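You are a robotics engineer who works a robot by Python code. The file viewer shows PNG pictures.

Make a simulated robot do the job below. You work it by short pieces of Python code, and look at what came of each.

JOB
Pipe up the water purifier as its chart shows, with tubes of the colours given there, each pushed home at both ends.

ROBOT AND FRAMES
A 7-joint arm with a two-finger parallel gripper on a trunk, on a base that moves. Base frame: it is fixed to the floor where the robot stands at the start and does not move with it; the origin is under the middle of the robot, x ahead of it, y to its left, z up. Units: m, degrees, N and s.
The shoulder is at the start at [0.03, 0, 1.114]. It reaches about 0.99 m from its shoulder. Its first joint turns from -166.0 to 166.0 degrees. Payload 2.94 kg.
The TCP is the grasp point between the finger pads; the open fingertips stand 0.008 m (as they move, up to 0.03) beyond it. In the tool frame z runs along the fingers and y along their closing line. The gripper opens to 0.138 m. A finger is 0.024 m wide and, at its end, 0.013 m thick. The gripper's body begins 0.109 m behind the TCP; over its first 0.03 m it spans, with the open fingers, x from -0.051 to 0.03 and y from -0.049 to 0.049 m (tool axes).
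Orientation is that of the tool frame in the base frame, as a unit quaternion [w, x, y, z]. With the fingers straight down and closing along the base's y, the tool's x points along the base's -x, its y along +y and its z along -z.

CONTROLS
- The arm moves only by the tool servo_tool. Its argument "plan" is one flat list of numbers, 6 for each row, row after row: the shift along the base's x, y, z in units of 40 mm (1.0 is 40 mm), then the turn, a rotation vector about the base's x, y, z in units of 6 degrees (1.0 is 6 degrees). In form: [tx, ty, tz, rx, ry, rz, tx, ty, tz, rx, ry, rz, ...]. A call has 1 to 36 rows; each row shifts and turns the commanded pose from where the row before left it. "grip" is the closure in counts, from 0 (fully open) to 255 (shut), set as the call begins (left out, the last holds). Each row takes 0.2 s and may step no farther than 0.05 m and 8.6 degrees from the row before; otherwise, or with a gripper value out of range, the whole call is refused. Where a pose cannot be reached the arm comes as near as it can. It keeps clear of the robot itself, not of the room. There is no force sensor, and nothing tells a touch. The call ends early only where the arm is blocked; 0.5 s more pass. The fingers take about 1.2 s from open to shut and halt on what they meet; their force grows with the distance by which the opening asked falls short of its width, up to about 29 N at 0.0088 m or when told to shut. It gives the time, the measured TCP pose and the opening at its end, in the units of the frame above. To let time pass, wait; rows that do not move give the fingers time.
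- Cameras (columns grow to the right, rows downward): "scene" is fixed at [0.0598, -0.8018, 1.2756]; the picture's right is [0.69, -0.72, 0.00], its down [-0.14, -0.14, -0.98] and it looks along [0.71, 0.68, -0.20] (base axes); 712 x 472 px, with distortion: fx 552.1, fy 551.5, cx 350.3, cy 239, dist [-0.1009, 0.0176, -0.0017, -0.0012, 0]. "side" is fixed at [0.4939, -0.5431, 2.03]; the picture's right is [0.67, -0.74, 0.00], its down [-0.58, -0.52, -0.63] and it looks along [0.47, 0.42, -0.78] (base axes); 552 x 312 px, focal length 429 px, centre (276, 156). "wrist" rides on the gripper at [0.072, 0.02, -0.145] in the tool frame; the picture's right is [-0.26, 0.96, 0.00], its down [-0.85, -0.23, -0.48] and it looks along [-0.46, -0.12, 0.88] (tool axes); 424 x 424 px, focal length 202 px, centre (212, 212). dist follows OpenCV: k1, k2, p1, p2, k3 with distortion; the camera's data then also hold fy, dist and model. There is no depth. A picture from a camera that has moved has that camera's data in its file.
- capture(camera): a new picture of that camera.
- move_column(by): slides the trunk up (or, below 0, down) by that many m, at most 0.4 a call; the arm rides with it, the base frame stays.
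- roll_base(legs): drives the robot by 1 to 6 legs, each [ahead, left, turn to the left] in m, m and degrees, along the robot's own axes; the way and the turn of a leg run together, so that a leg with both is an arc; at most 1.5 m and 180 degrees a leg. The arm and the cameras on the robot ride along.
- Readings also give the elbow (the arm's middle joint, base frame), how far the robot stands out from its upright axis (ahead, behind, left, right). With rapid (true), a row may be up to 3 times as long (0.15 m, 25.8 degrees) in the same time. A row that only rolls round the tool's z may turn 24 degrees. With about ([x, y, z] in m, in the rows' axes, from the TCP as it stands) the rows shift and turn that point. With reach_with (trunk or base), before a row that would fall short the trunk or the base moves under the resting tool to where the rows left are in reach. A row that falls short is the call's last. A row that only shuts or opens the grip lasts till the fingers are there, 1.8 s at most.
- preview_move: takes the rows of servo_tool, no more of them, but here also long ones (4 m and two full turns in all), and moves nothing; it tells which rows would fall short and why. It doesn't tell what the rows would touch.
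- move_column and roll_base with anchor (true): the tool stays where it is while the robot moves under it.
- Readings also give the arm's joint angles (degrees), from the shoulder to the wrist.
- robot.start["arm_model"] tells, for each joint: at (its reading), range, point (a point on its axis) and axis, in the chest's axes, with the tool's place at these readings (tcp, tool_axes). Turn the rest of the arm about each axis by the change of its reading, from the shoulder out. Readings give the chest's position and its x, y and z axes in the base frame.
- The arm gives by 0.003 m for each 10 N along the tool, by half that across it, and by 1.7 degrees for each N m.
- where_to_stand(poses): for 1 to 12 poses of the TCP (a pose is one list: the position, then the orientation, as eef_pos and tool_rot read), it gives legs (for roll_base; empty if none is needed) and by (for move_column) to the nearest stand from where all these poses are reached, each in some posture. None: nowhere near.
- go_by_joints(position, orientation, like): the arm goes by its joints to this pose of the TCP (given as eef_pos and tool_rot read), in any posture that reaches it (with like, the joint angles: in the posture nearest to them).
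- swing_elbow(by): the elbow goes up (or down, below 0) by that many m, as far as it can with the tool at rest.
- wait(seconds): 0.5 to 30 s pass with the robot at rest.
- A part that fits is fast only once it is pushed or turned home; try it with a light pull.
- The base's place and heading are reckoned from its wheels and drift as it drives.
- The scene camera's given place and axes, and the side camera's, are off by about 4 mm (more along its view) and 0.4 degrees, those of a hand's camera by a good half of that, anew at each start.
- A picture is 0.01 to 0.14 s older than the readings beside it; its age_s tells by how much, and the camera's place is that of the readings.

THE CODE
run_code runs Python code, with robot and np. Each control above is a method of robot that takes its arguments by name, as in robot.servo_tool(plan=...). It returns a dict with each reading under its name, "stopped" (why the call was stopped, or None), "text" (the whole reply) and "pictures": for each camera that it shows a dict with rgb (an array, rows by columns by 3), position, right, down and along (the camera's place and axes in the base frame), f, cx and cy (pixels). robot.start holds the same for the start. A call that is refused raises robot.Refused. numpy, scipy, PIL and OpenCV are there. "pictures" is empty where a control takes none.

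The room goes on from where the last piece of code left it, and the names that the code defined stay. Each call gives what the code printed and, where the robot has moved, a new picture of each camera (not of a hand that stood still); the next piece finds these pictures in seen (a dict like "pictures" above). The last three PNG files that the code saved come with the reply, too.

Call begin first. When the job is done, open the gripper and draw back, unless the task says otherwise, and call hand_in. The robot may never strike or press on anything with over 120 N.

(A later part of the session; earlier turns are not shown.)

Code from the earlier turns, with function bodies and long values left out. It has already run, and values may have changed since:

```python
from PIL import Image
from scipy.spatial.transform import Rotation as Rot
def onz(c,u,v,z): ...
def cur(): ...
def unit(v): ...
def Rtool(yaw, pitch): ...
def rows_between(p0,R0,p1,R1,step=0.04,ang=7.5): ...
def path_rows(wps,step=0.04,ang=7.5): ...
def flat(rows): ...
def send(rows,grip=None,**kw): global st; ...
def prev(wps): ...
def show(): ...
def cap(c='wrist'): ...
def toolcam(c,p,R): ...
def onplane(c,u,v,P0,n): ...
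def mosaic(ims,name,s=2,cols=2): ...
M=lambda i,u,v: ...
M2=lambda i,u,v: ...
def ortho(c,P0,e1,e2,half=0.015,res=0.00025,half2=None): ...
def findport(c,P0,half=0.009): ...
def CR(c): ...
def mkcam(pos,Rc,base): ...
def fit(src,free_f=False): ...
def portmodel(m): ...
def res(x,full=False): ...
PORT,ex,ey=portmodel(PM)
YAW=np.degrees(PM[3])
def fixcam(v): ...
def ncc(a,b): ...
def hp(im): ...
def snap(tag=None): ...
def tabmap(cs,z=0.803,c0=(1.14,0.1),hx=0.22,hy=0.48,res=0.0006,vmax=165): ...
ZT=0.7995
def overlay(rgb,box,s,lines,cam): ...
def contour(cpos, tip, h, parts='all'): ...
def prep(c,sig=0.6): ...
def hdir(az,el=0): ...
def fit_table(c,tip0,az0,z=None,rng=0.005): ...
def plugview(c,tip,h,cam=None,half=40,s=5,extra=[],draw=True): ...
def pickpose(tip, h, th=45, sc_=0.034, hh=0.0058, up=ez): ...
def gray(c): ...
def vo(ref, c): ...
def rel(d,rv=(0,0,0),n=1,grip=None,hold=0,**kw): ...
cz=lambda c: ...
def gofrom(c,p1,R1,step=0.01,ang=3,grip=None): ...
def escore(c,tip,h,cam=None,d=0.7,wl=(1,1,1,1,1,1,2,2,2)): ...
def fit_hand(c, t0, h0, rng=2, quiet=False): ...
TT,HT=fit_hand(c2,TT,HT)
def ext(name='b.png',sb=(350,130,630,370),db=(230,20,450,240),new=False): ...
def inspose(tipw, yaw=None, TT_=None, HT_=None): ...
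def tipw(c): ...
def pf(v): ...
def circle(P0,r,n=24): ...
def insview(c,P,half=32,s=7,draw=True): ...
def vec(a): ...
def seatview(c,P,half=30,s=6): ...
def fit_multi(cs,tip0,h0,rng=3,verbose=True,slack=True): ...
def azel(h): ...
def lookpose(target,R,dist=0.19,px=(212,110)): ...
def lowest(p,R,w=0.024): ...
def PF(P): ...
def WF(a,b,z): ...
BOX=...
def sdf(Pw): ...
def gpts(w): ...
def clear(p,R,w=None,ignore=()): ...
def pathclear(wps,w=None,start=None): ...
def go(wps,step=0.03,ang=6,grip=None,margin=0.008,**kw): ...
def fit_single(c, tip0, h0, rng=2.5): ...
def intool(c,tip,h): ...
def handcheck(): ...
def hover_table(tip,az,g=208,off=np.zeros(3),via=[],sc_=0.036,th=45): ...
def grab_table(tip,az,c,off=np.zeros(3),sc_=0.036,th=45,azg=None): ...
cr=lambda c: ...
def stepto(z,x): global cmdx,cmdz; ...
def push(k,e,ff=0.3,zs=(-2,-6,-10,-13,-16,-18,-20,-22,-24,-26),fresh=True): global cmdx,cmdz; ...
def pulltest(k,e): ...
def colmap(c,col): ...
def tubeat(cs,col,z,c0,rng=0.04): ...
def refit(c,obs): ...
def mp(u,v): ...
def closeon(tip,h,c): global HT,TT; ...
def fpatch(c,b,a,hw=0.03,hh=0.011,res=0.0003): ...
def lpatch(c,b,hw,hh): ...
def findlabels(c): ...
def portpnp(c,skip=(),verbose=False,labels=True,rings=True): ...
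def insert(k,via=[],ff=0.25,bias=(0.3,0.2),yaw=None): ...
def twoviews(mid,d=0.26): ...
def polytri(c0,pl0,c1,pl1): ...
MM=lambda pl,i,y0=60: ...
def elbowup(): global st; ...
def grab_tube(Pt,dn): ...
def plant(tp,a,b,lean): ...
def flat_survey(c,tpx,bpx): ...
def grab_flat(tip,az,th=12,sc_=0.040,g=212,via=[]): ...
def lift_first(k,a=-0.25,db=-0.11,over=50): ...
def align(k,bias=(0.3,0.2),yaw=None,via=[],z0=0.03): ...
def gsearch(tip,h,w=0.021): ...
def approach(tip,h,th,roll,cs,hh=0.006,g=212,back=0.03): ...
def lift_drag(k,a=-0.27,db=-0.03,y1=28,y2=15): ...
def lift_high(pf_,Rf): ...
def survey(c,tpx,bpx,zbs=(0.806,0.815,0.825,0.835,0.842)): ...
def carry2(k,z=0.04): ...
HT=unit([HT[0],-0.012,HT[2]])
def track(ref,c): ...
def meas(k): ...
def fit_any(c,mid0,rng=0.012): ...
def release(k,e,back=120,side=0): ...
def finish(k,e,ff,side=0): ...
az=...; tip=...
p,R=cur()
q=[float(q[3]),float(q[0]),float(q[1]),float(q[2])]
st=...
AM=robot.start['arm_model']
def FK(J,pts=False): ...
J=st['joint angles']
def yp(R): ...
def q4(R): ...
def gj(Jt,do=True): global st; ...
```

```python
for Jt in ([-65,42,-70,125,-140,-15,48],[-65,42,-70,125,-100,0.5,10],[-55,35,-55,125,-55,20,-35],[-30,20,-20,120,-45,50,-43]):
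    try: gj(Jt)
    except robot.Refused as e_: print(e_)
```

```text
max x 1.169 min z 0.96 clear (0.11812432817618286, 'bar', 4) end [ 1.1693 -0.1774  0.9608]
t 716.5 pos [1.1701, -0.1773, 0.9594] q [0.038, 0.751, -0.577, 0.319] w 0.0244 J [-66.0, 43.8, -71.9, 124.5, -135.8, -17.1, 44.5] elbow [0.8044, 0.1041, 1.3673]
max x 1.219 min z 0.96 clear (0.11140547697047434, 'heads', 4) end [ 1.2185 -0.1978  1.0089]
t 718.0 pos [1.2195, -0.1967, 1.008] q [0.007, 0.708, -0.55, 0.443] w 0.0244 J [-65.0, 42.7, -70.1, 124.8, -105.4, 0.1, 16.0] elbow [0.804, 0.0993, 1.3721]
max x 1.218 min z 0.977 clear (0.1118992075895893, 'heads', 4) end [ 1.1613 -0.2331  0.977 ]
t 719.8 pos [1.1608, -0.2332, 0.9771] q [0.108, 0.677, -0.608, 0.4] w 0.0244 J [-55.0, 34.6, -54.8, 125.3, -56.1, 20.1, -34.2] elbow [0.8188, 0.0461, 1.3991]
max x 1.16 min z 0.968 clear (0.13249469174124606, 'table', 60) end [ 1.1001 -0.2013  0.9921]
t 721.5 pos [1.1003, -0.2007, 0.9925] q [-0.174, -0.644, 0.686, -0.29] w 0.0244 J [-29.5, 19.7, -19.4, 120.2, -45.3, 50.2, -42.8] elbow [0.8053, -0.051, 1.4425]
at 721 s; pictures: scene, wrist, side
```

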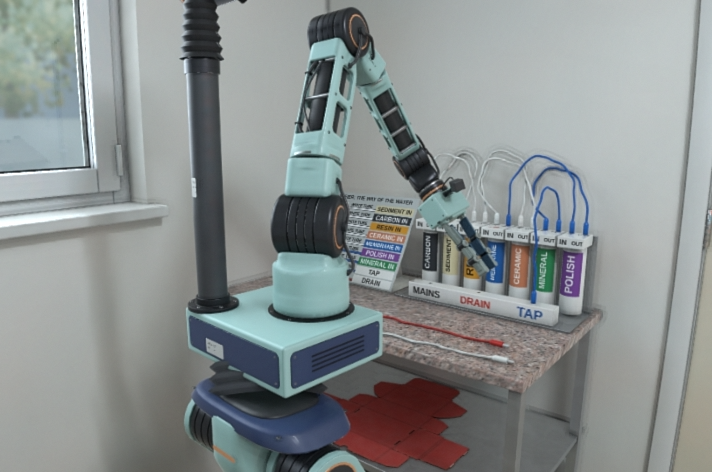

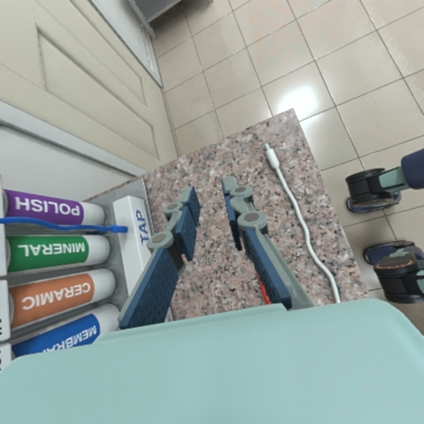

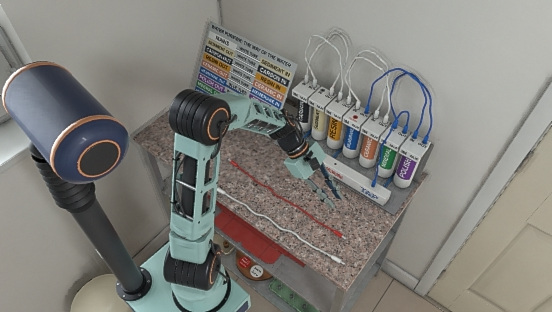

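```python
tip,az,c=hover_table(tip[:2],az,g=210,sc_=0.035,th=45);show()
mosaic([plugview(c,tip,hdir(az),half=36)],'a.png',1,1)
```

```text
table fit [ 1.1107 -0.2741  0.806 ] -86.15976170459858 6.854276334731631
t 723.2 pos [1.1075, -0.227, 0.8502] q [0.261, 0.675, -0.632, 0.279] w 0.0244 J [-27.1, 44.8, -18.9, 114.8, -50.7, 41.9, -37.2] elbow [0.9208, -0.0034, 1.3491]
at 723 s; pictures: scene, wrist, side, a.png
```

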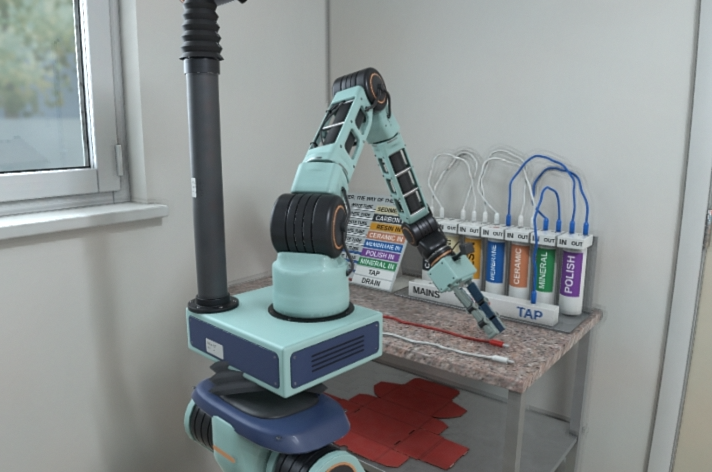

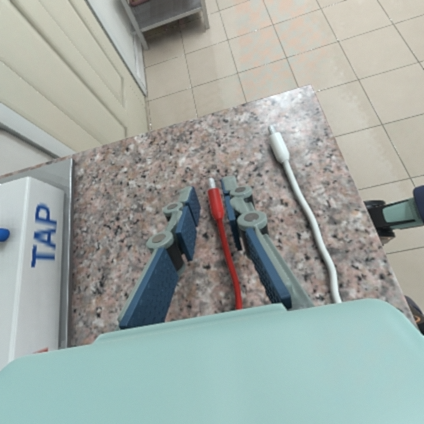

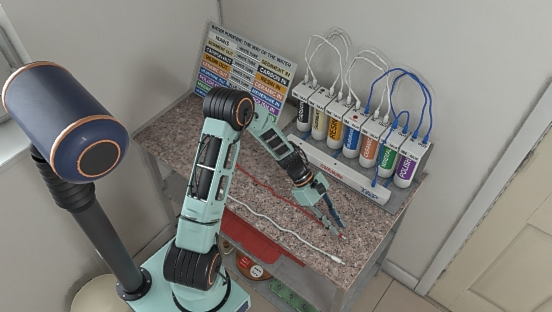

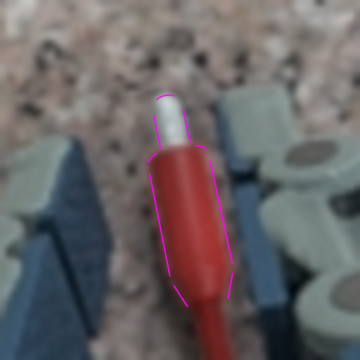

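```python
ims=grab_table(tip,az,c,sc_=0.035,th=45);mosaic(ims,'a.png',1,3);show()
```

```text
(0.12995529248368531, 'bar', 26)
near [ 0.0138 -0.0007  0.0557] corner 0.006457398042049367
down (array([0.0171, 0.0009, 0.0492]), array([0.7086, 0.0014, 0.7056])) corner -0.0004238794805602186
width 0.0136
hand fit [ 0.3638 -0.1344 -0.1869] 7.4509052981009
[0.0174 0.0001 0.0495] [ 0.7086 -0.0025  0.7056]
corner closed -0.00011809759329006742
hand fit [ 0.2405  0.126  -0.3139] 7.503701800648172
width 0.0136
t 727.3 pos [1.1031, -0.2279, 0.8593] q [0.265, 0.674, -0.63, 0.278] w 0.0136 J [-27.3, 43.4, -18.9, 115.8, -50.8, 42.6, -37.6] elbow [0.9138, -0.0037, 1.3528]
at 727 s; pictures: scene, wrist, side, a.png
```

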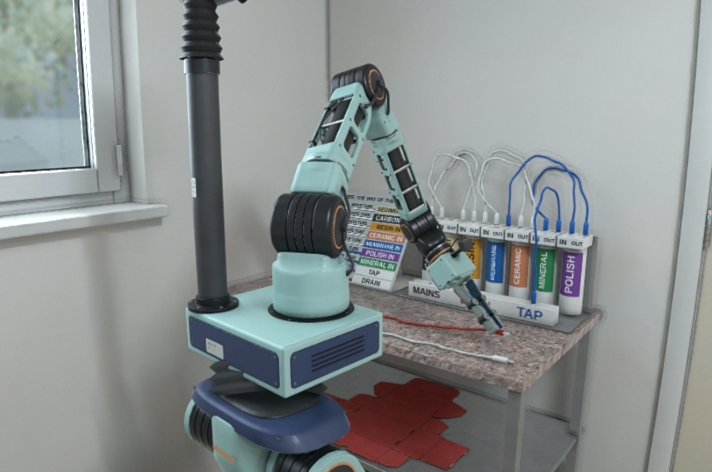

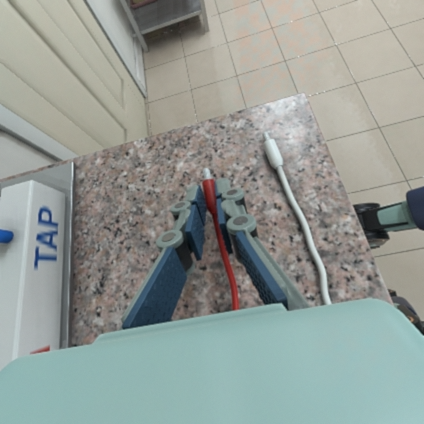

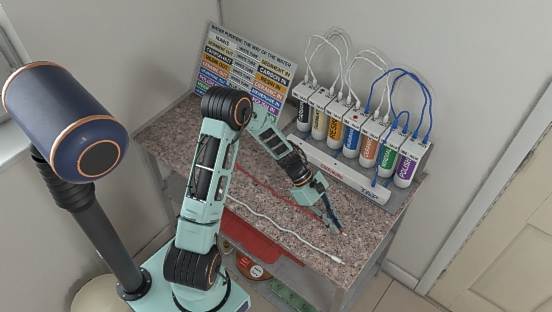

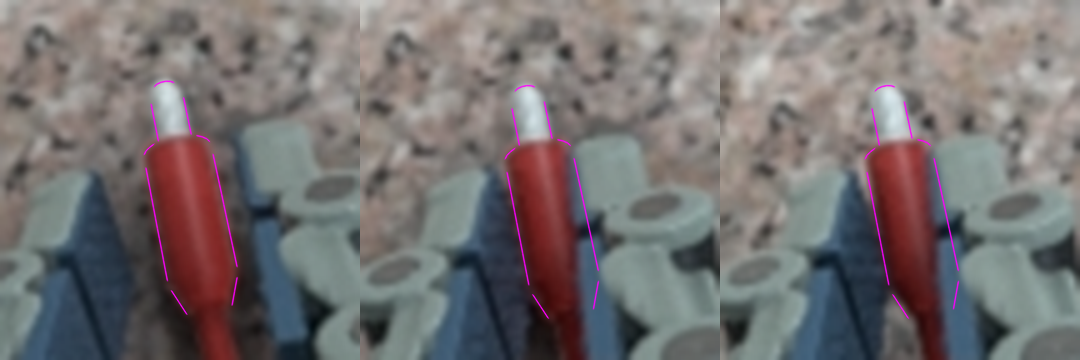

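```python
print(PF(np.array([1.087,0.232,0.8])),PF(np.array([0.967,0.18,0.8])),PF(np.array([1.035,-0.326,0.8])),BOX)
lift_high(*inspose(WF(-0.32,0.27,1.14),YAW+58))
print(st['gripper_width'])
```

```text
[[-0.3198  0.3298  0.8   ]] [[-0.4427  0.285   0.8   ]] [[-0.4047 -0.2241  0.8   ]] {'table': ([-0.45, -0.27, 0.3], [0.09, 0.71, 0.7995]), 'plate': ([-0.151, -0.257, 0.7], [0.03, 0.257, 0.8035]), 'bar': ([-0.149, -0.209, 0.7], [-0.107, 0.209, 0.8505]), 'heads': ([-0.064, -0.245, 0.7], [0.02, 0.245, 1.0155]), 'wall': ([0.09, -2, 0], [1, 2, 3]), 'lwall': ([-2, 0.7, 0], [1, 2, 3])}
every row is in reach
STOPPED stopped in row 33: the arm was blocked (arm near the robot's body); the commanded pose is now the measured one
Traceback (most recent call last):
  File "code120", line 2, in <module>
    lift_high(*inspose(WF(-0.32,0.27,1.14),YAW+58))
    ~~~~~~~~~^^^^^^^^^^^^^^^^^^^^^^^^^^^^^^^^^^^^^^
  File "code92", line 7, in lift_high
    print(prev(wps));go(wps,step=0.02,ang=4.5);show()
                     ~~^^^^^^^^^^^^^^^^^^^^^^^
  File "code34", line 39, in go
    if not send(path_rows(wps,step,ang),grip,**kw):raise RuntimeError('stopped')
                                                   ^^^^^^^^^^^^^^^^^^^^^^^^^^^^^
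RuntimeError: stopped
at 735 s; pictures: scene, wrist, side
```

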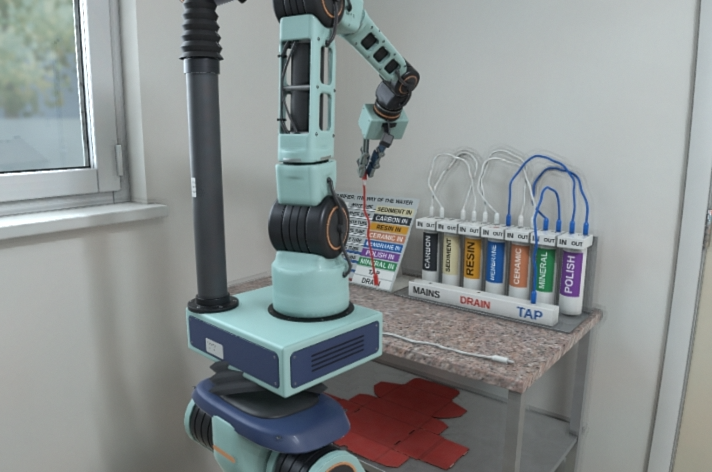

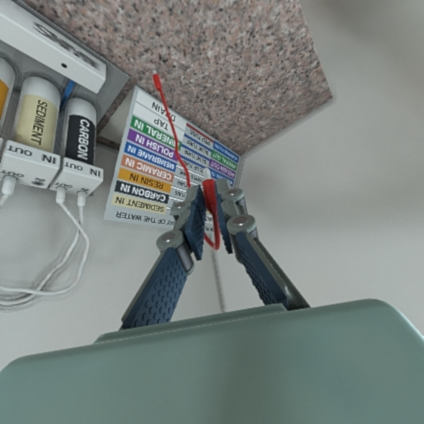

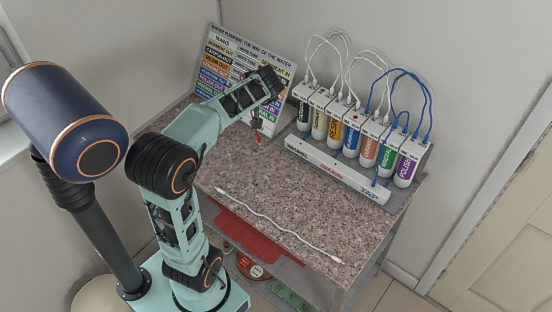

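```python
show();print(st['text'][:900]);p,R=cur();print(PF(p),yp(R));print(FK(st['joint angles'],True)[2])
im=handcheck();mosaic([im],'a.png',1,1)
```

```text
t 734.6 pos [1.0864, 0.1201, 1.183] q [0.301, -0.494, 0.795, 0.184] w 0.0136 J [-17.1, -4.8, -3.6, 115.0, 41.9, 48.9, -73.0] elbow [0.6696, -0.1187, 1.4774]
time: 734.6
eef_pos: [1.0864, 0.1201, 1.183]
tool_rot: [0.301, -0.494, 0.795, 0.184]
gripper_width: 0.0136
joint angles: [-17.1, -4.8, -3.6, 115.0, 41.9, 48.9, -73.0]
elbow: [0.6696, -0.1187, 1.4774]
joints allow a turn about the tool's z of: [30.0, -100.0]
trunk travel left (down, up): [-0.335, 0.119]
robot x, y, heading: [0.6436, -0.1192, -0.4]
stands out: [0.474, 0.283, 0.283, 0.283]
chest position: [0.6379, -0.1175, 1.1149]
chest axes: [[1.0, -0.0063, 0.0002], [0.0063, 1.0, -0.0003], [-0.0002, 0.0003, 1.0]]
stopped in row 33: the arm was blocked (arm near the robot's body); the commanded pose is now the measured one
[[-0.327   0.2181  1.183 ]] (np.float64(63.6), (np.float64(63.29340658162251), np.float64(-48.69572360018601)))
[[ 0.6679 -0.1177  0.9749]
 [ 0.6679 -0.1177  1.1149]
 [ 0.6592 -0.1202  1.2226]
 [ 0.6722 -0.1185  1.4765]
 [ 0.786  -0.0918  1.4699]
 [ 1.0034 -0.0407  1.3877]
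 [ 1.0242  0.0006  1.3351]]
hand fit [ 0.066  -0.2854  0.6126] 7.516720832995256
width 0.0136
at 738 s; pictures: a.png
```

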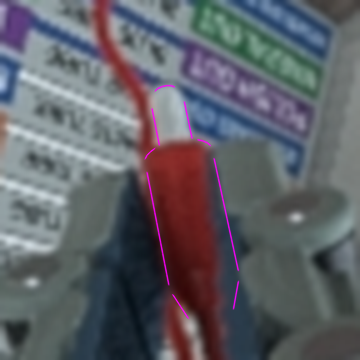

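```python
print(PF(tipw({'p':cur()[0],'R':cur()[1]})))
go([inspose(WF(-0.30,0.27,1.09),YAW+58),inspose(WF(-0.295,0.24,1.05),YAW+56)],step=0.012,ang=4);show()
```

```text
[[-0.3172  0.2351  1.1343]]
t 742.7 pos [1.1044, 0.1231, 1.0974] q [0.333, -0.457, 0.802, 0.193] w 0.0136 J [-16.8, 1.9, -4.1, 125.3, 62.8, 36.0, -94.4] elbow [0.7125, -0.1068, 1.4731]
at 743 s; pictures: scene, wrist, side
```

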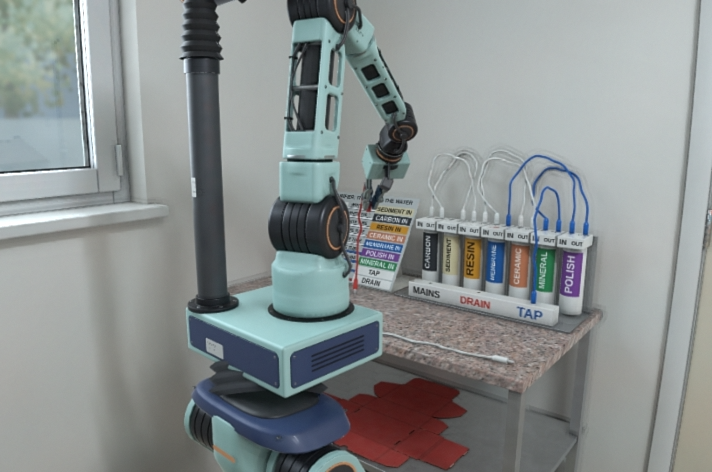

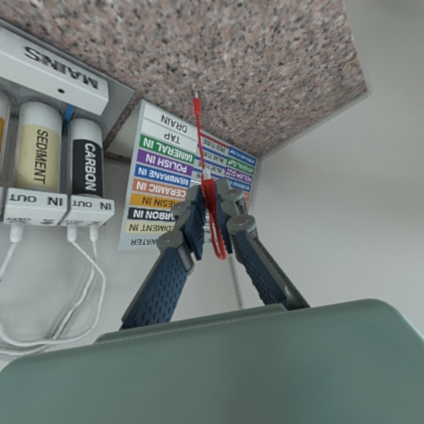

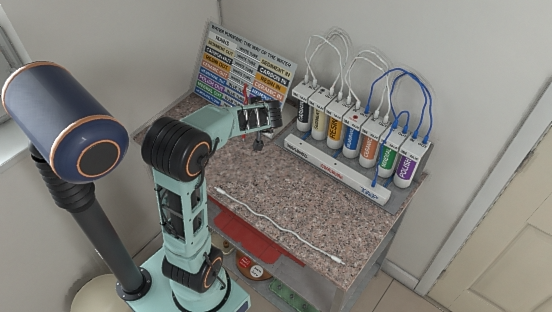

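```python
go([inspose(WF(-0.30,0.20,1.01),YAW+54),inspose(WF(-0.29,0.13,0.96),YAW+48),inspose(WF(-0.27,0.03,0.91),YAW+32)],step=0.014,ang=4);show()
```

```text
t 747.1 pos [1.1348, -0.0786, 0.9581] q [0.364, -0.279, 0.881, 0.115] w 0.0136 J [-0.7, 16.7, -14.3, 137.8, 102.3, 36.2, -141.1] elbow [0.8051, -0.1256, 1.4464]
at 747 s; pictures: scene, wrist, side
```

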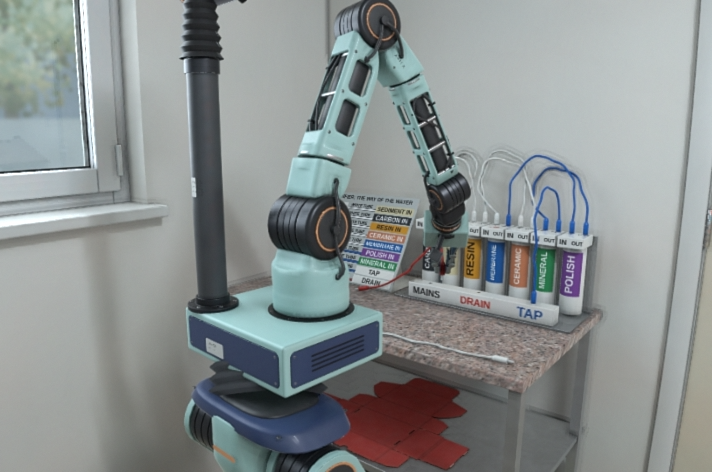

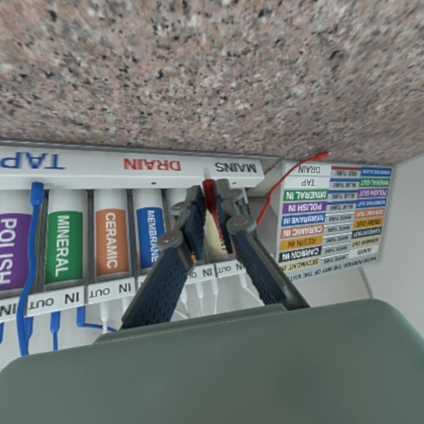

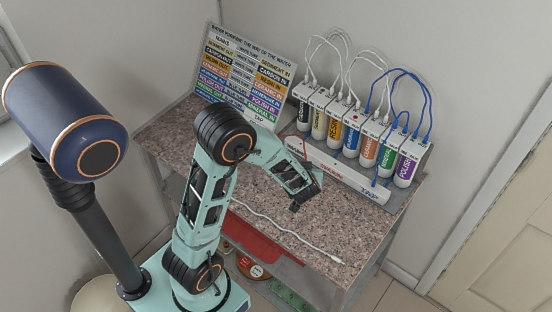

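```python
wps=[inspose(WF(-0.24,0.0,0.90),YAW+18),inspose(PORT['DRAIN']+[0,0,0.04]-ex*0.05),inspose(PORT['DRAIN']+[0,0,0.012]),inspose(PORT['DRAIN']+[0,0,-0.022])]
print(prev(wps));print(pathclear(wps[:-1],None))
from scipy.optimize import least_squares
def IK(p,R,J0,wt=0.0003):
    J0=np.array(J0,float);lo,hi=np.array(AM['range']).T
    def f(J):
        p1,R1=FK(J);return np.r_[(p1-p)*10,Rot.from_matrix(R1@R.T).as_rotvec(),wt*(J-J0)]
    r=least_squares(f,np.clip(J0,lo+1,hi-1),bounds=(lo,hi));return r.x.round(1),np.abs(r.fun[:6]).max().round(4)
J=st['joint angles']
p0,R0=cur()
for w in wps:
    J,err=IK(*w,J);print(J,err)
```

```text
every row is in reach
(0.029358177195391355, 'bar', 17)
[  -5.6   19.5  -16.2  137.1  122.5   31.1 -146.1] 0.0003
[ -26.    27.1  -26.4  128.9  153.5   21.5 -147.8] 0.0005
[ -22.2   35.6  -22.8  119.3  152.3   20.9 -144.8] 0.0001
[ -23.1   41.   -23.8  118.8  155.5   25.4 -145.9] 0.0001
at 747 s; pictures: scene, wrist, side
```

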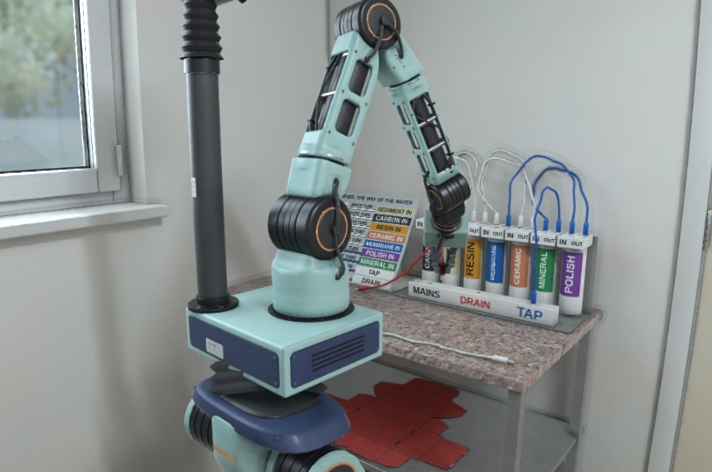

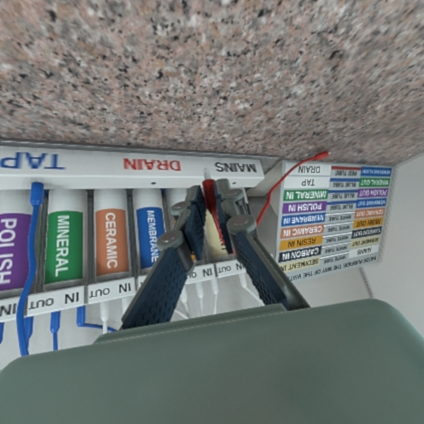

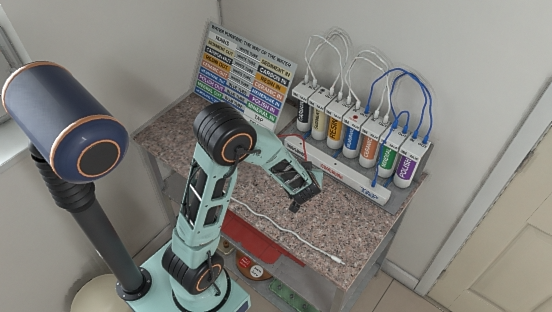

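```python
go(wps[:2],step=0.014,ang=3.5);show();print(st['text'][:500]);im=handcheck();mosaic([im],'a.png',1,1)
```

```text
t 749.9 pos [1.2282, -0.0913, 0.9367] q [0.382, -0.026, 0.924, 0.012] w 0.0136 J [-25.4, 27.0, -25.5, 128.8, 154.3, 21.1, -148.6] elbow [0.8464, -0.0488, 1.4218]
time: 749.9
eef_pos: [1.2282, -0.0913, 0.9367]
tool_rot: [0.382, -0.026, 0.924, 0.012]
gripper_width: 0.0136
joint angles: [-25.4, 27.0, -25.5, 128.8, 154.3, 21.1, -148.6]
elbow: [0.8464, -0.0488, 1.4218]
joints allow a turn about the tool's z of: [330.0, -120.0]
trunk travel left (down, up): [-0.335, 0.119]
robot x, y, heading: [0.6436, -0.1192, -0.4]
stands out: [0.619, 0.283, 0.283, 0.283]
chest position: [0.6394, -0.1177, 1.1155]
chest axes: [[1.0, -0.0064, 0.0], [0.0064, 1.0, 0.0001], [0.0,
hand fit [ 1.0546 -3.3752 -0.5993] 6.571205982851317
width 0.0136
at 750 s; pictures: scene, wrist, side, a.png
```

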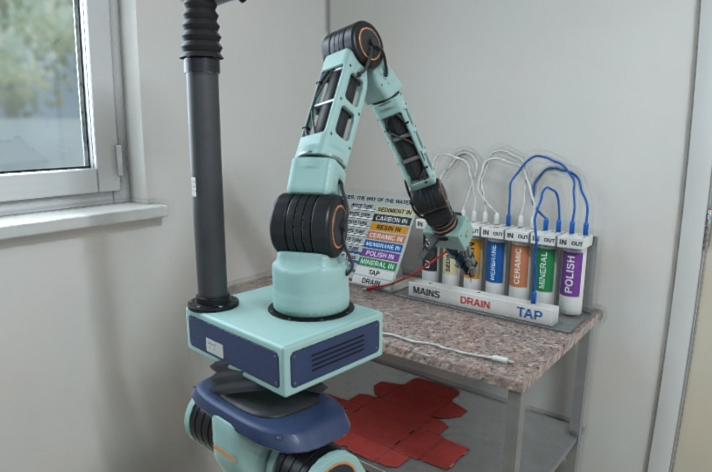

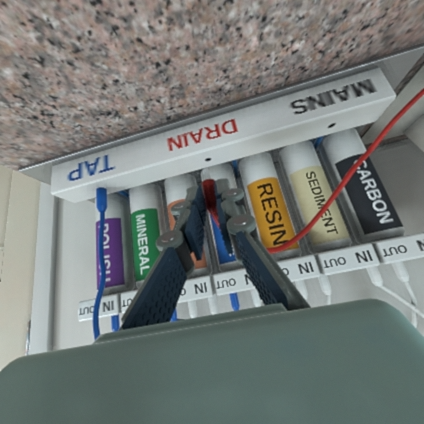

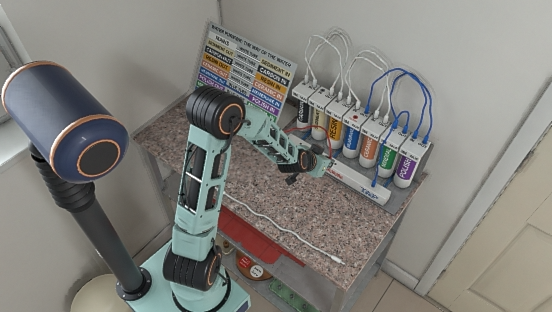

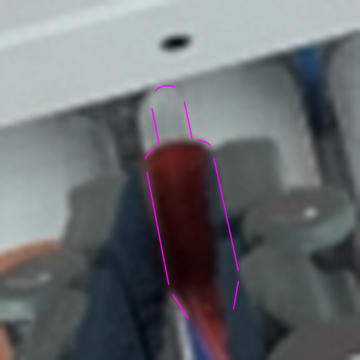

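```python
print(TT,HT)
k='DRAIN';c,e,ims=align(k,z0=0.03);mosaic(ims,'a.png',1,3);show()
```

```text
[0.0174 0.0001 0.0495] [ 0.7086 -0.0025  0.7056]
pnp 2 2 [-0.0656  0.9175  0.8924] res 0.03864891173327579
hover [ 1.4504  0.9641 13.2982] [ 0.0116 -0.0003 -0.9999]
near [-0.1364  0.374   4.5106]
t 752.7 pos [1.2783, -0.0875, 0.9008] q [0.383, -0.026, 0.923, 0.012] w 0.0136 J [-28.0, 38.4, -29.8, 119.3, 146.8, 23.8, -136.0] elbow [0.895, -0.0195, 1.3786]
at 753 s; pictures: scene, wrist, side, a.png
```

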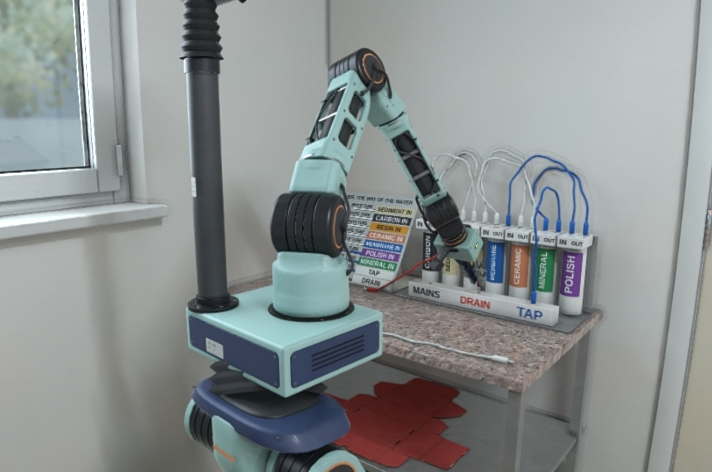

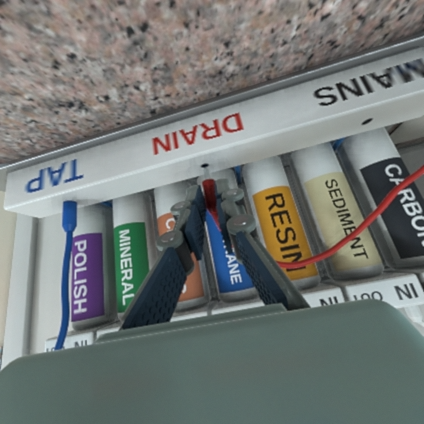

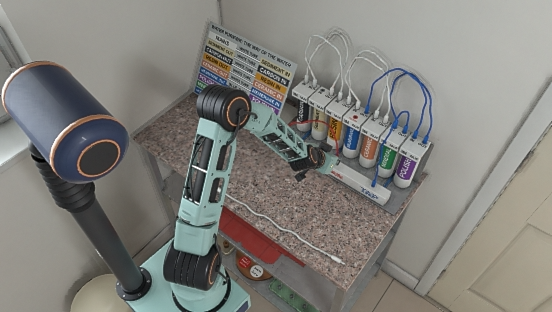

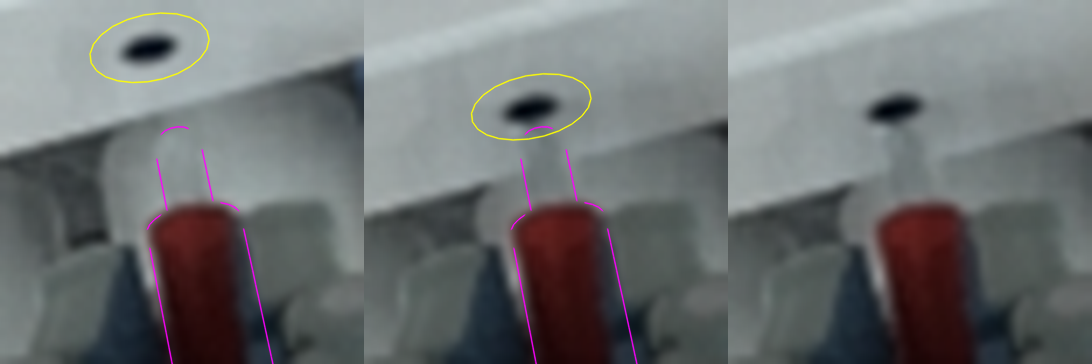

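```python
e,ok=finish(k,e,0.25);show()
```

```text
cmd -2 0.0 [-0.6  0.1 -1.2] [0.002 0.   ] | cmd -6 0.0 [-0.6  0.2 -3.8] [0.006 0.002] | cmd -10 -0.9 [-0.5  0.3 -6.9] [0.005 0.002] | cmd -13 -0.9 [-0.5  0.3 -8.3] [0.011 0.002] | cmd -16 -1.3 [-0.5  0.3 -9. ] [0.013 0.003] | cmd -18 -1.6 [ -0.4   0.3 -11.8] [0.022 0.003] | cmd -20 -1.4 [ -0.3   0.4 -13.4] [0.016 0.003] | cmd -22 -1.5 [ -0.4   0.3 -13.2] [0.022 0.004] | cmd -24 -2.1 [ -0.3   0.4 -13.1] [0.028 0.006] | cmd -26 -2.6 [ -0.2   0.4 -12.8] [0.042 0.006] | 
pull: cmd -8.8 [ -1.    0.3 -13.9]
OK
t 763.6 pos [1.1288, -0.0966, 0.9207] q [0.381, -0.026, 0.924, 0.013] w 0.0216 J [-51.9, 29.8, -53.7, 146.8, 149.8, 37.2, -138.8] elbow [0.8132, 0.0176, 1.4187]
at 764 s; pictures: scene, wrist, side, a.png
```

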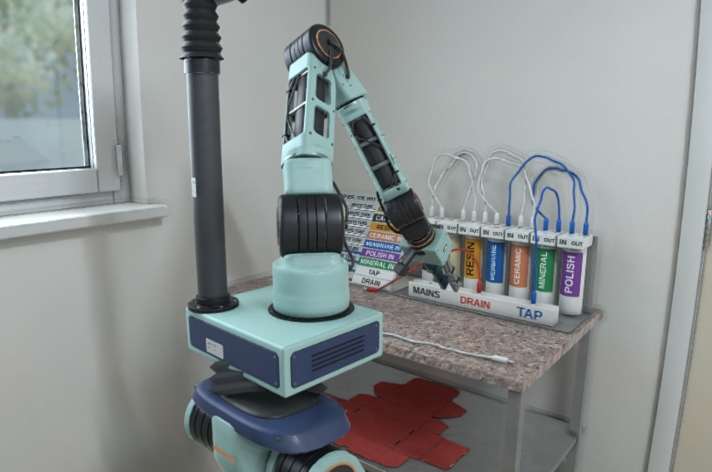

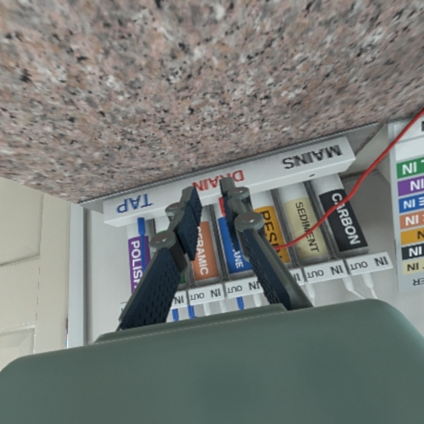

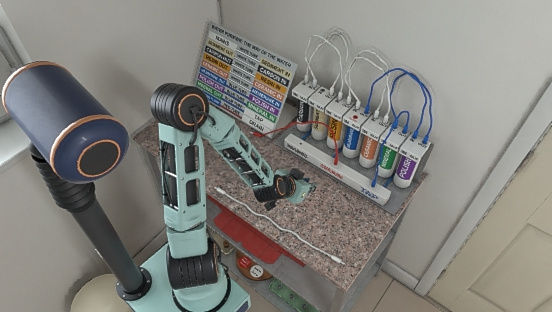

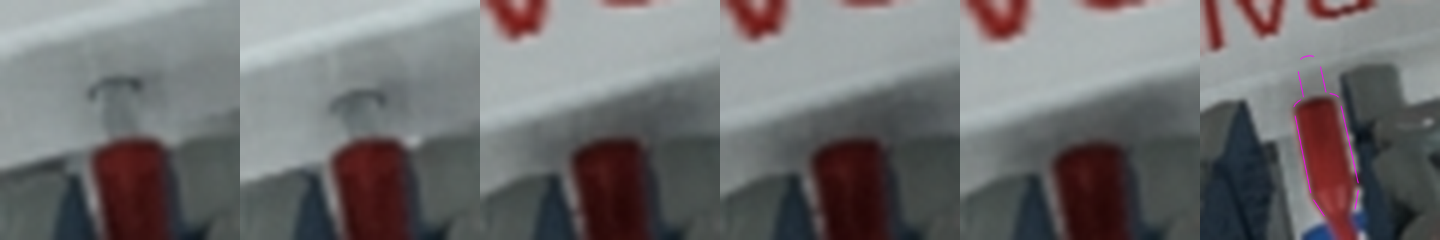

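```python
sc=seen['scene'];sd=seen['side']
p,R=cur()
wps=[(p+[0,0.01,0.07],Rtool(YAW+15,47)),(np.array([1.13,0.0,1.03]),Rtool(YAW+40,62)),(np.array([1.13,0.08,1.03]),Rtool(YAW+30,88))]
J=st['joint angles']
for w in wps:
    J,err=IK(*w,J);print(J,err)
print(prev(wps))
```

```text
[ -48.7   10.3  -56.5  142.2  111.5   25.9 -127.3] 0.001
[-72.4  24.  -79.  122.5  63.2  49.6 -87.6] 0.0006
[-73.6  47.2 -78.6  95.7  48.9  76.4 -47. ] 0.0004
every row is in reach
at 764 s; pictures: scene, wrist, side
```

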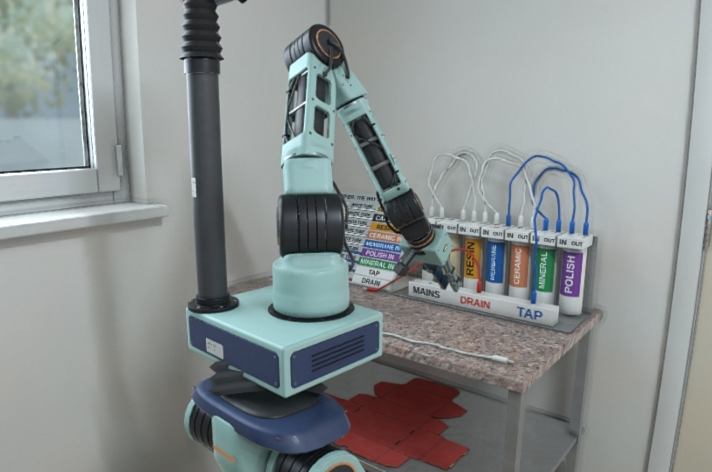

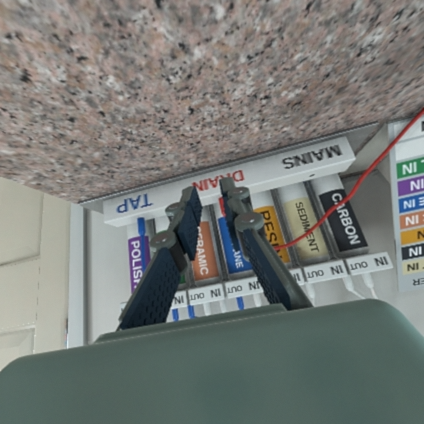

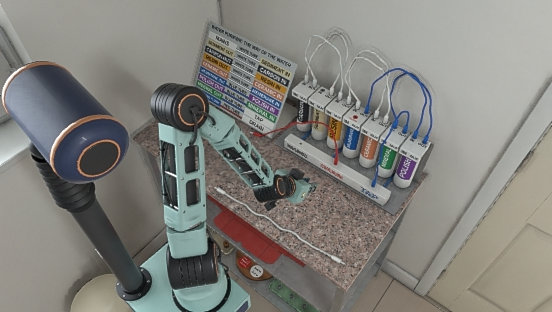

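```python
go(wps,step=0.025,ang=5);show();elbowup();show()
go([(np.array([1.15,0.2,0.98]),Rtool(-40,92))],step=0.025,ang=6);show()
c=snap();Image.fromarray(c['rgb'] if 'rgb' in c else c['img']).resize((848,848),Image.LANCZOS).save('a.png')
```

```text
t 767.3 pos [1.1277, 0.0797, 1.0315] q [0.015, -0.287, 0.958, 0.006] w 0.0216 J [-64.0, 32.3, -56.2, 95.9, 30.0, 66.1, -33.7] elbow [0.7864, 0.0574, 1.4107]
t 768.8 pos [1.1292, 0.0796, 1.032] q [0.017, -0.288, 0.958, 0.007] w 0.0216 J [-37.9, 22.7, -18.8, 96.0, 9.0, 60.8, -17.5] elbow [0.8097, -0.0241, 1.4324]
t 771.9 pos [1.1498, 0.1998, 0.979] q [-0.015, 0.342, 0.94, 0.006] w 0.0216 J [-50.6, 41.3, -28.2, 78.0, 21.8, 66.7, 58.9] elbow [0.8478, 0.0731, 1.3663]
at 772 s; pictures: scene, wrist, side, a.png
```

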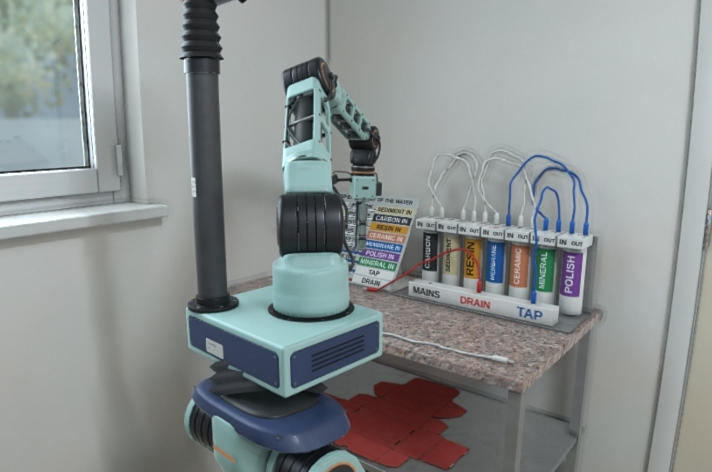

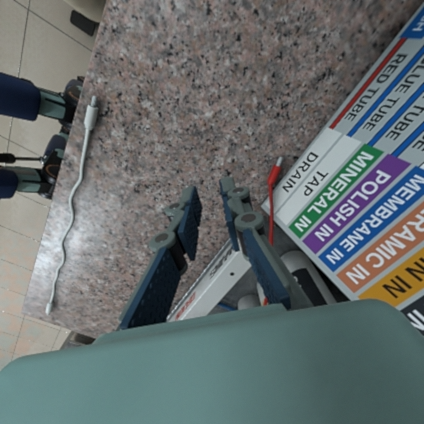

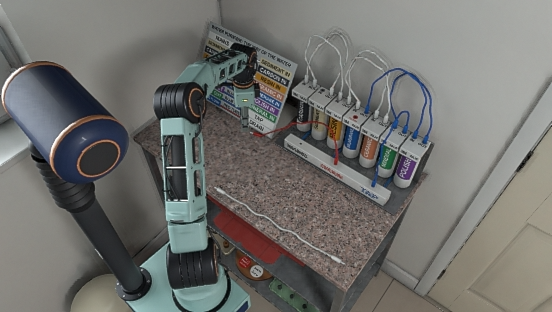

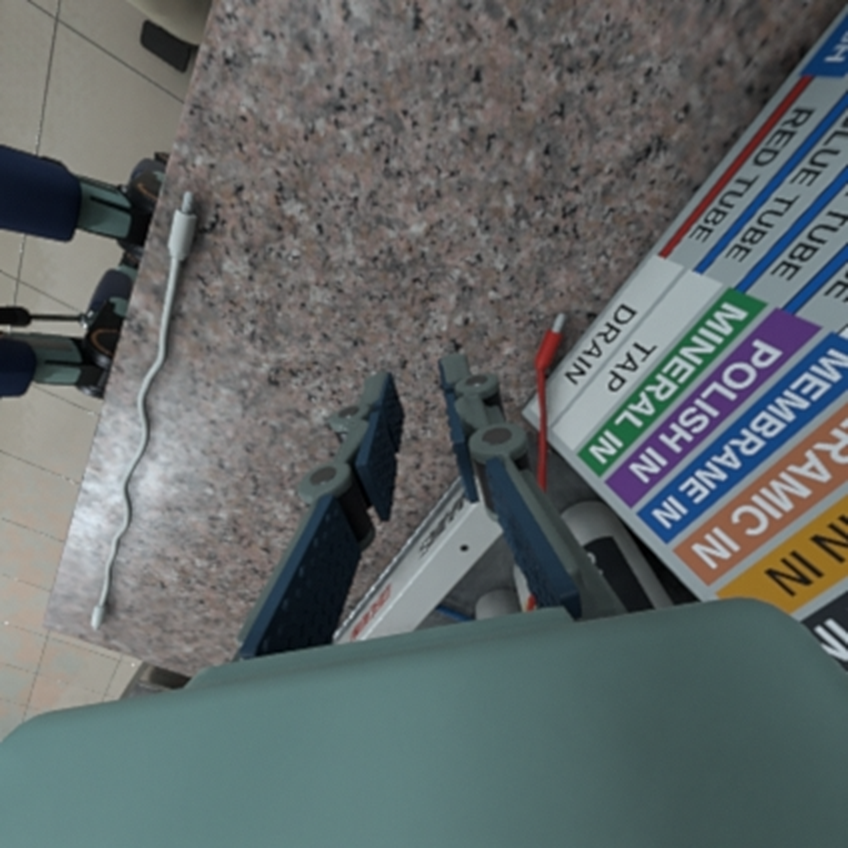

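```python
t0=onz(c,280.5,157,ZT+0.005);b0=onz(c,271,184,ZT+0.0065);print(PF(t0),PF(b0),azel(t0-b0),np.linalg.norm(t0-b0))
for u,v in[(261,206),(326,127),(330,130),(402,37)]:print(PF(onz(c,u,v,ZT)))
AZ0=azel(t0-b0)[0]
tip,az,q=fit_any(c,(t0+b0)/2,rng=0.008);print(PF(tip),az,q)
c_far=c
mosaic([plugview(c,tip,hdir(az),half=30)],'a.png',1,1)
for th in(10,15,20):
    print(th,clear(*pickpose(tip,hdir(az),th,0.040,0.007),w=0.023,ignore=['table']))
```

```text
[[-0.1706  0.3535  0.8045]] [[-0.1559  0.3115  0.806 ]] (np.float64(112.66690970888605), np.float64(-0.085943701498529)) 0.044539047229277054
[[-0.1423  0.2693  0.7995]]
[[-0.14    0.4225  0.7995]]
[[-0.1319  0.4226  0.7995]]
[[-0.1361  0.5465  0.7995]]
[[-0.1712  0.3536  0.806 ]] 109.7226487143468 6.4865629233599815
10 (-0.0053208204575758335, 'chart', 60)
15 (-0.0053208204575758335, 'chart', 60)
20 (-0.0053208204575758335, 'chart', 60)
at 772 s; pictures: a.png
```

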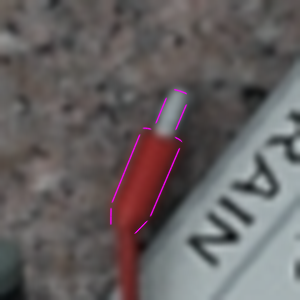

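```python
for w in(0.012,0.016,0.02):
  for azg in (az,100,93):
    pp,Rp=pickpose(tip,hdir(azg),0,0.011,0.005)
    print(w,round(azg),clear(pp,Rp,w=w,ignore=['table']))
```

```text
0.012 110 (0.007409501049620495, 'chart', 60)
0.012 100 (0.008448953799835362, 'chart', 60)
0.012 93 (0.009369827679702842, 'chart', 73)
0.016 110 (0.0057284473394859075, 'chart', 60)
0.016 100 (0.006708860070068085, 'chart', 60)
0.016 93 (0.007618134995749835, 'chart', 73)
0.02 110 (0.004047393629351321, 'chart', 60)
0.02 100 (0.004968766340301027, 'chart', 60)
0.02 93 (0.005866442311796998, 'chart', 73)
at 772 s; pictures: none, as the robot has not moved
```

```python
pp,Rp=pickpose(tip,hdir(104),0,0.011,0.005)
go([(pp+[-0.04,0,0.09],Rp),(pp+[-0.005,0,0.02],Rp)],grip=222,step=0.02,ang=5,margin=0.004);show()
c=snap();tip,az,q=fit_table(c,tip,az,rng=0.00375);print(PF(tip),az,q,intool(c,tip,hdir(az)))
mosaic([plugview(c,tip,hdir(az),half=50)],'a.png',1,1)
```

```text
t 774.8 pos [1.2284, 0.2666, 0.8504] q [-0.003, 0.615, 0.789, -0.001] w 0.0181 J [-46.0, 69.3, -30.4, 46.5, 30.6, 70.3, 98.5] elbow [0.9212, 0.1193, 1.2139]
[[-0.1713  0.3546  0.806 ]] 110.81491850177083 4.925548286032784 (array([-0.003 ,  0.0055,  0.0445]), array([ 0.9932, -0.1165,  0.0039]))
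at 775 s; pictures: scene, wrist, side, a.png
```

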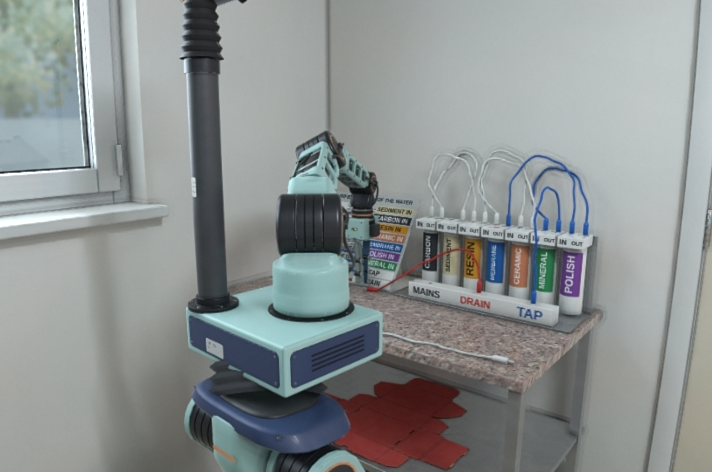

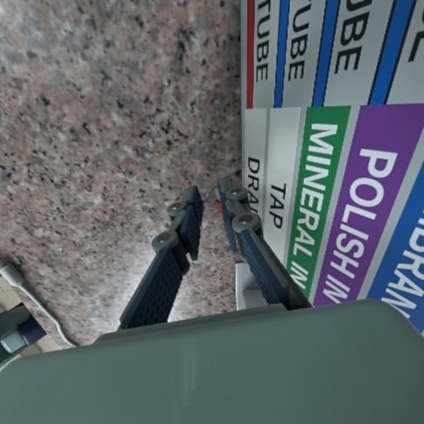

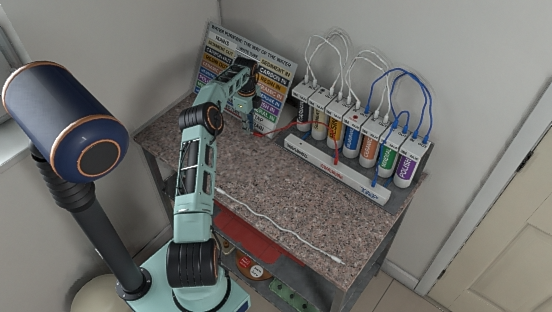

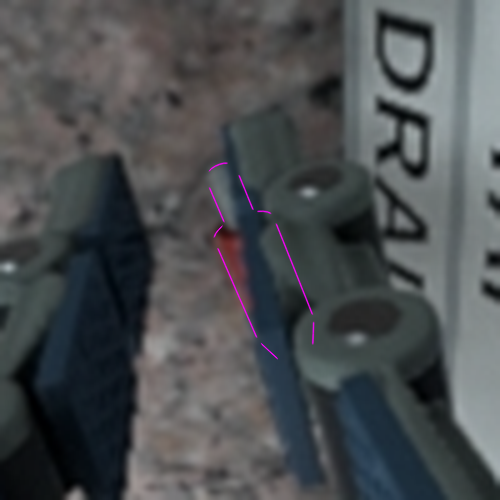

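```python
for u,v in[(240.5,20),(241,100),(242,170)]:print(PF(onz(c,u,v,ZT)))
pp,Rp=pickpose(tip,hdir(104),0,0.011,0.0052);pp=pp-Rp[:,1]*0.0005
print(clear(pp,Rp,ignore=['table']))
gofrom(c,pp+[0,0,0.009],Rp,step=0.006)
c=snap();tip,az,q=fit_table(c,tip,az,rng=0.0025);print(PF(tip),az,q,intool(c,tip,hdir(az)),cz(c)[2]-ZT)
mosaic([plugview(c,tip,hdir(az),half=50)],'a.png',1,1)
```

```text
[[-0.1453  0.4803  0.7995]]
[[-0.1454  0.4297  0.7995]]
[[-0.1449  0.3693  0.7995]]
(0.005734419948049231, 'chart', 60)
[[-0.171   0.3557  0.806 ]] 110.82485428213172 5.522917968395856 (array([0.0009, 0.0014, 0.0331]), array([ 0.9933, -0.1155, -0.0004])) 0.009586300922792779
at 776 s; pictures: scene, wrist, side, a.png
```

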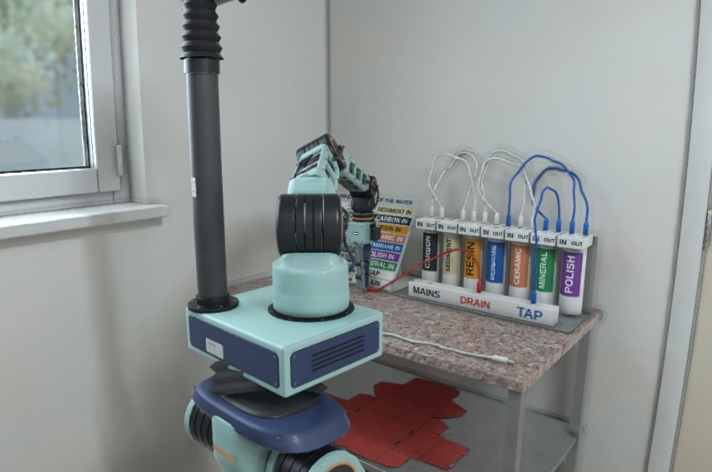

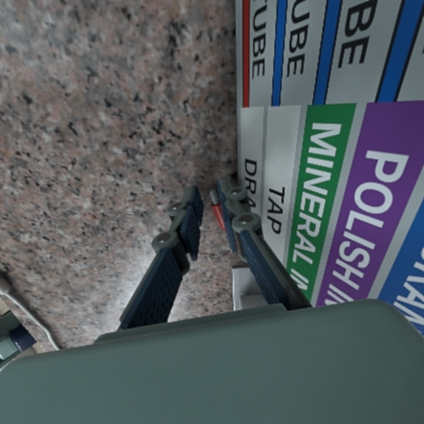

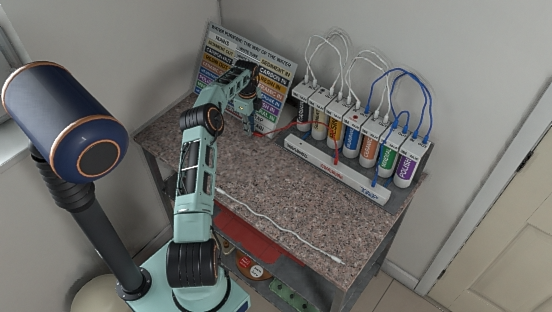

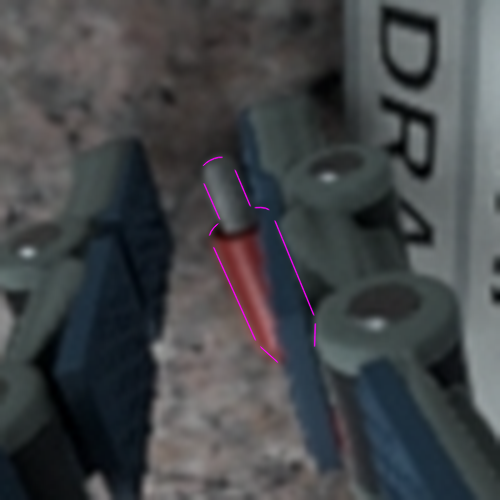

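```python
pp,Rp=pickpose(tip,hdir(104),0,0.011,0.005);pp=pp-Rp[:,1]*0.0005
gofrom(c,pp,Rp,step=0.004)
rel([0,0,0],grip=250,hold=1);print(st['gripper_width'])
c=snap();ims=[plugview(c,tip,hdir(az),half=50)]
rel(vec([-50,-14,0.5]),n=8)
rel([0,0,0],grip=212,hold=2)
rel([0,0,0.025],n=3)
c=snap();AZ0=108;tip,az,q=fit_any(c,tip+vec([-50,-14,0])-hdir(az)*0.025,rng=0.008);print(PF(tip),az,q)
mosaic(ims+[plugview(c,tip,hdir(az),half=50)],'a.png',1,2);show()
```

```text
0.0065
[[-0.2216  0.3424  0.806 ]] 104.43701624018277 5.47382500912862
t 781.4 pos [1.1841, 0.2508, 0.8572] q [-0.001, 0.618, 0.786, 0.001] w 0.023 J [-52.2, 60.2, -31.9, 65.7, 31.4, 62.1, 95.1] elbow [0.8842, 0.1304, 1.2674]
at 781 s; pictures: scene, wrist, side, a.png
```

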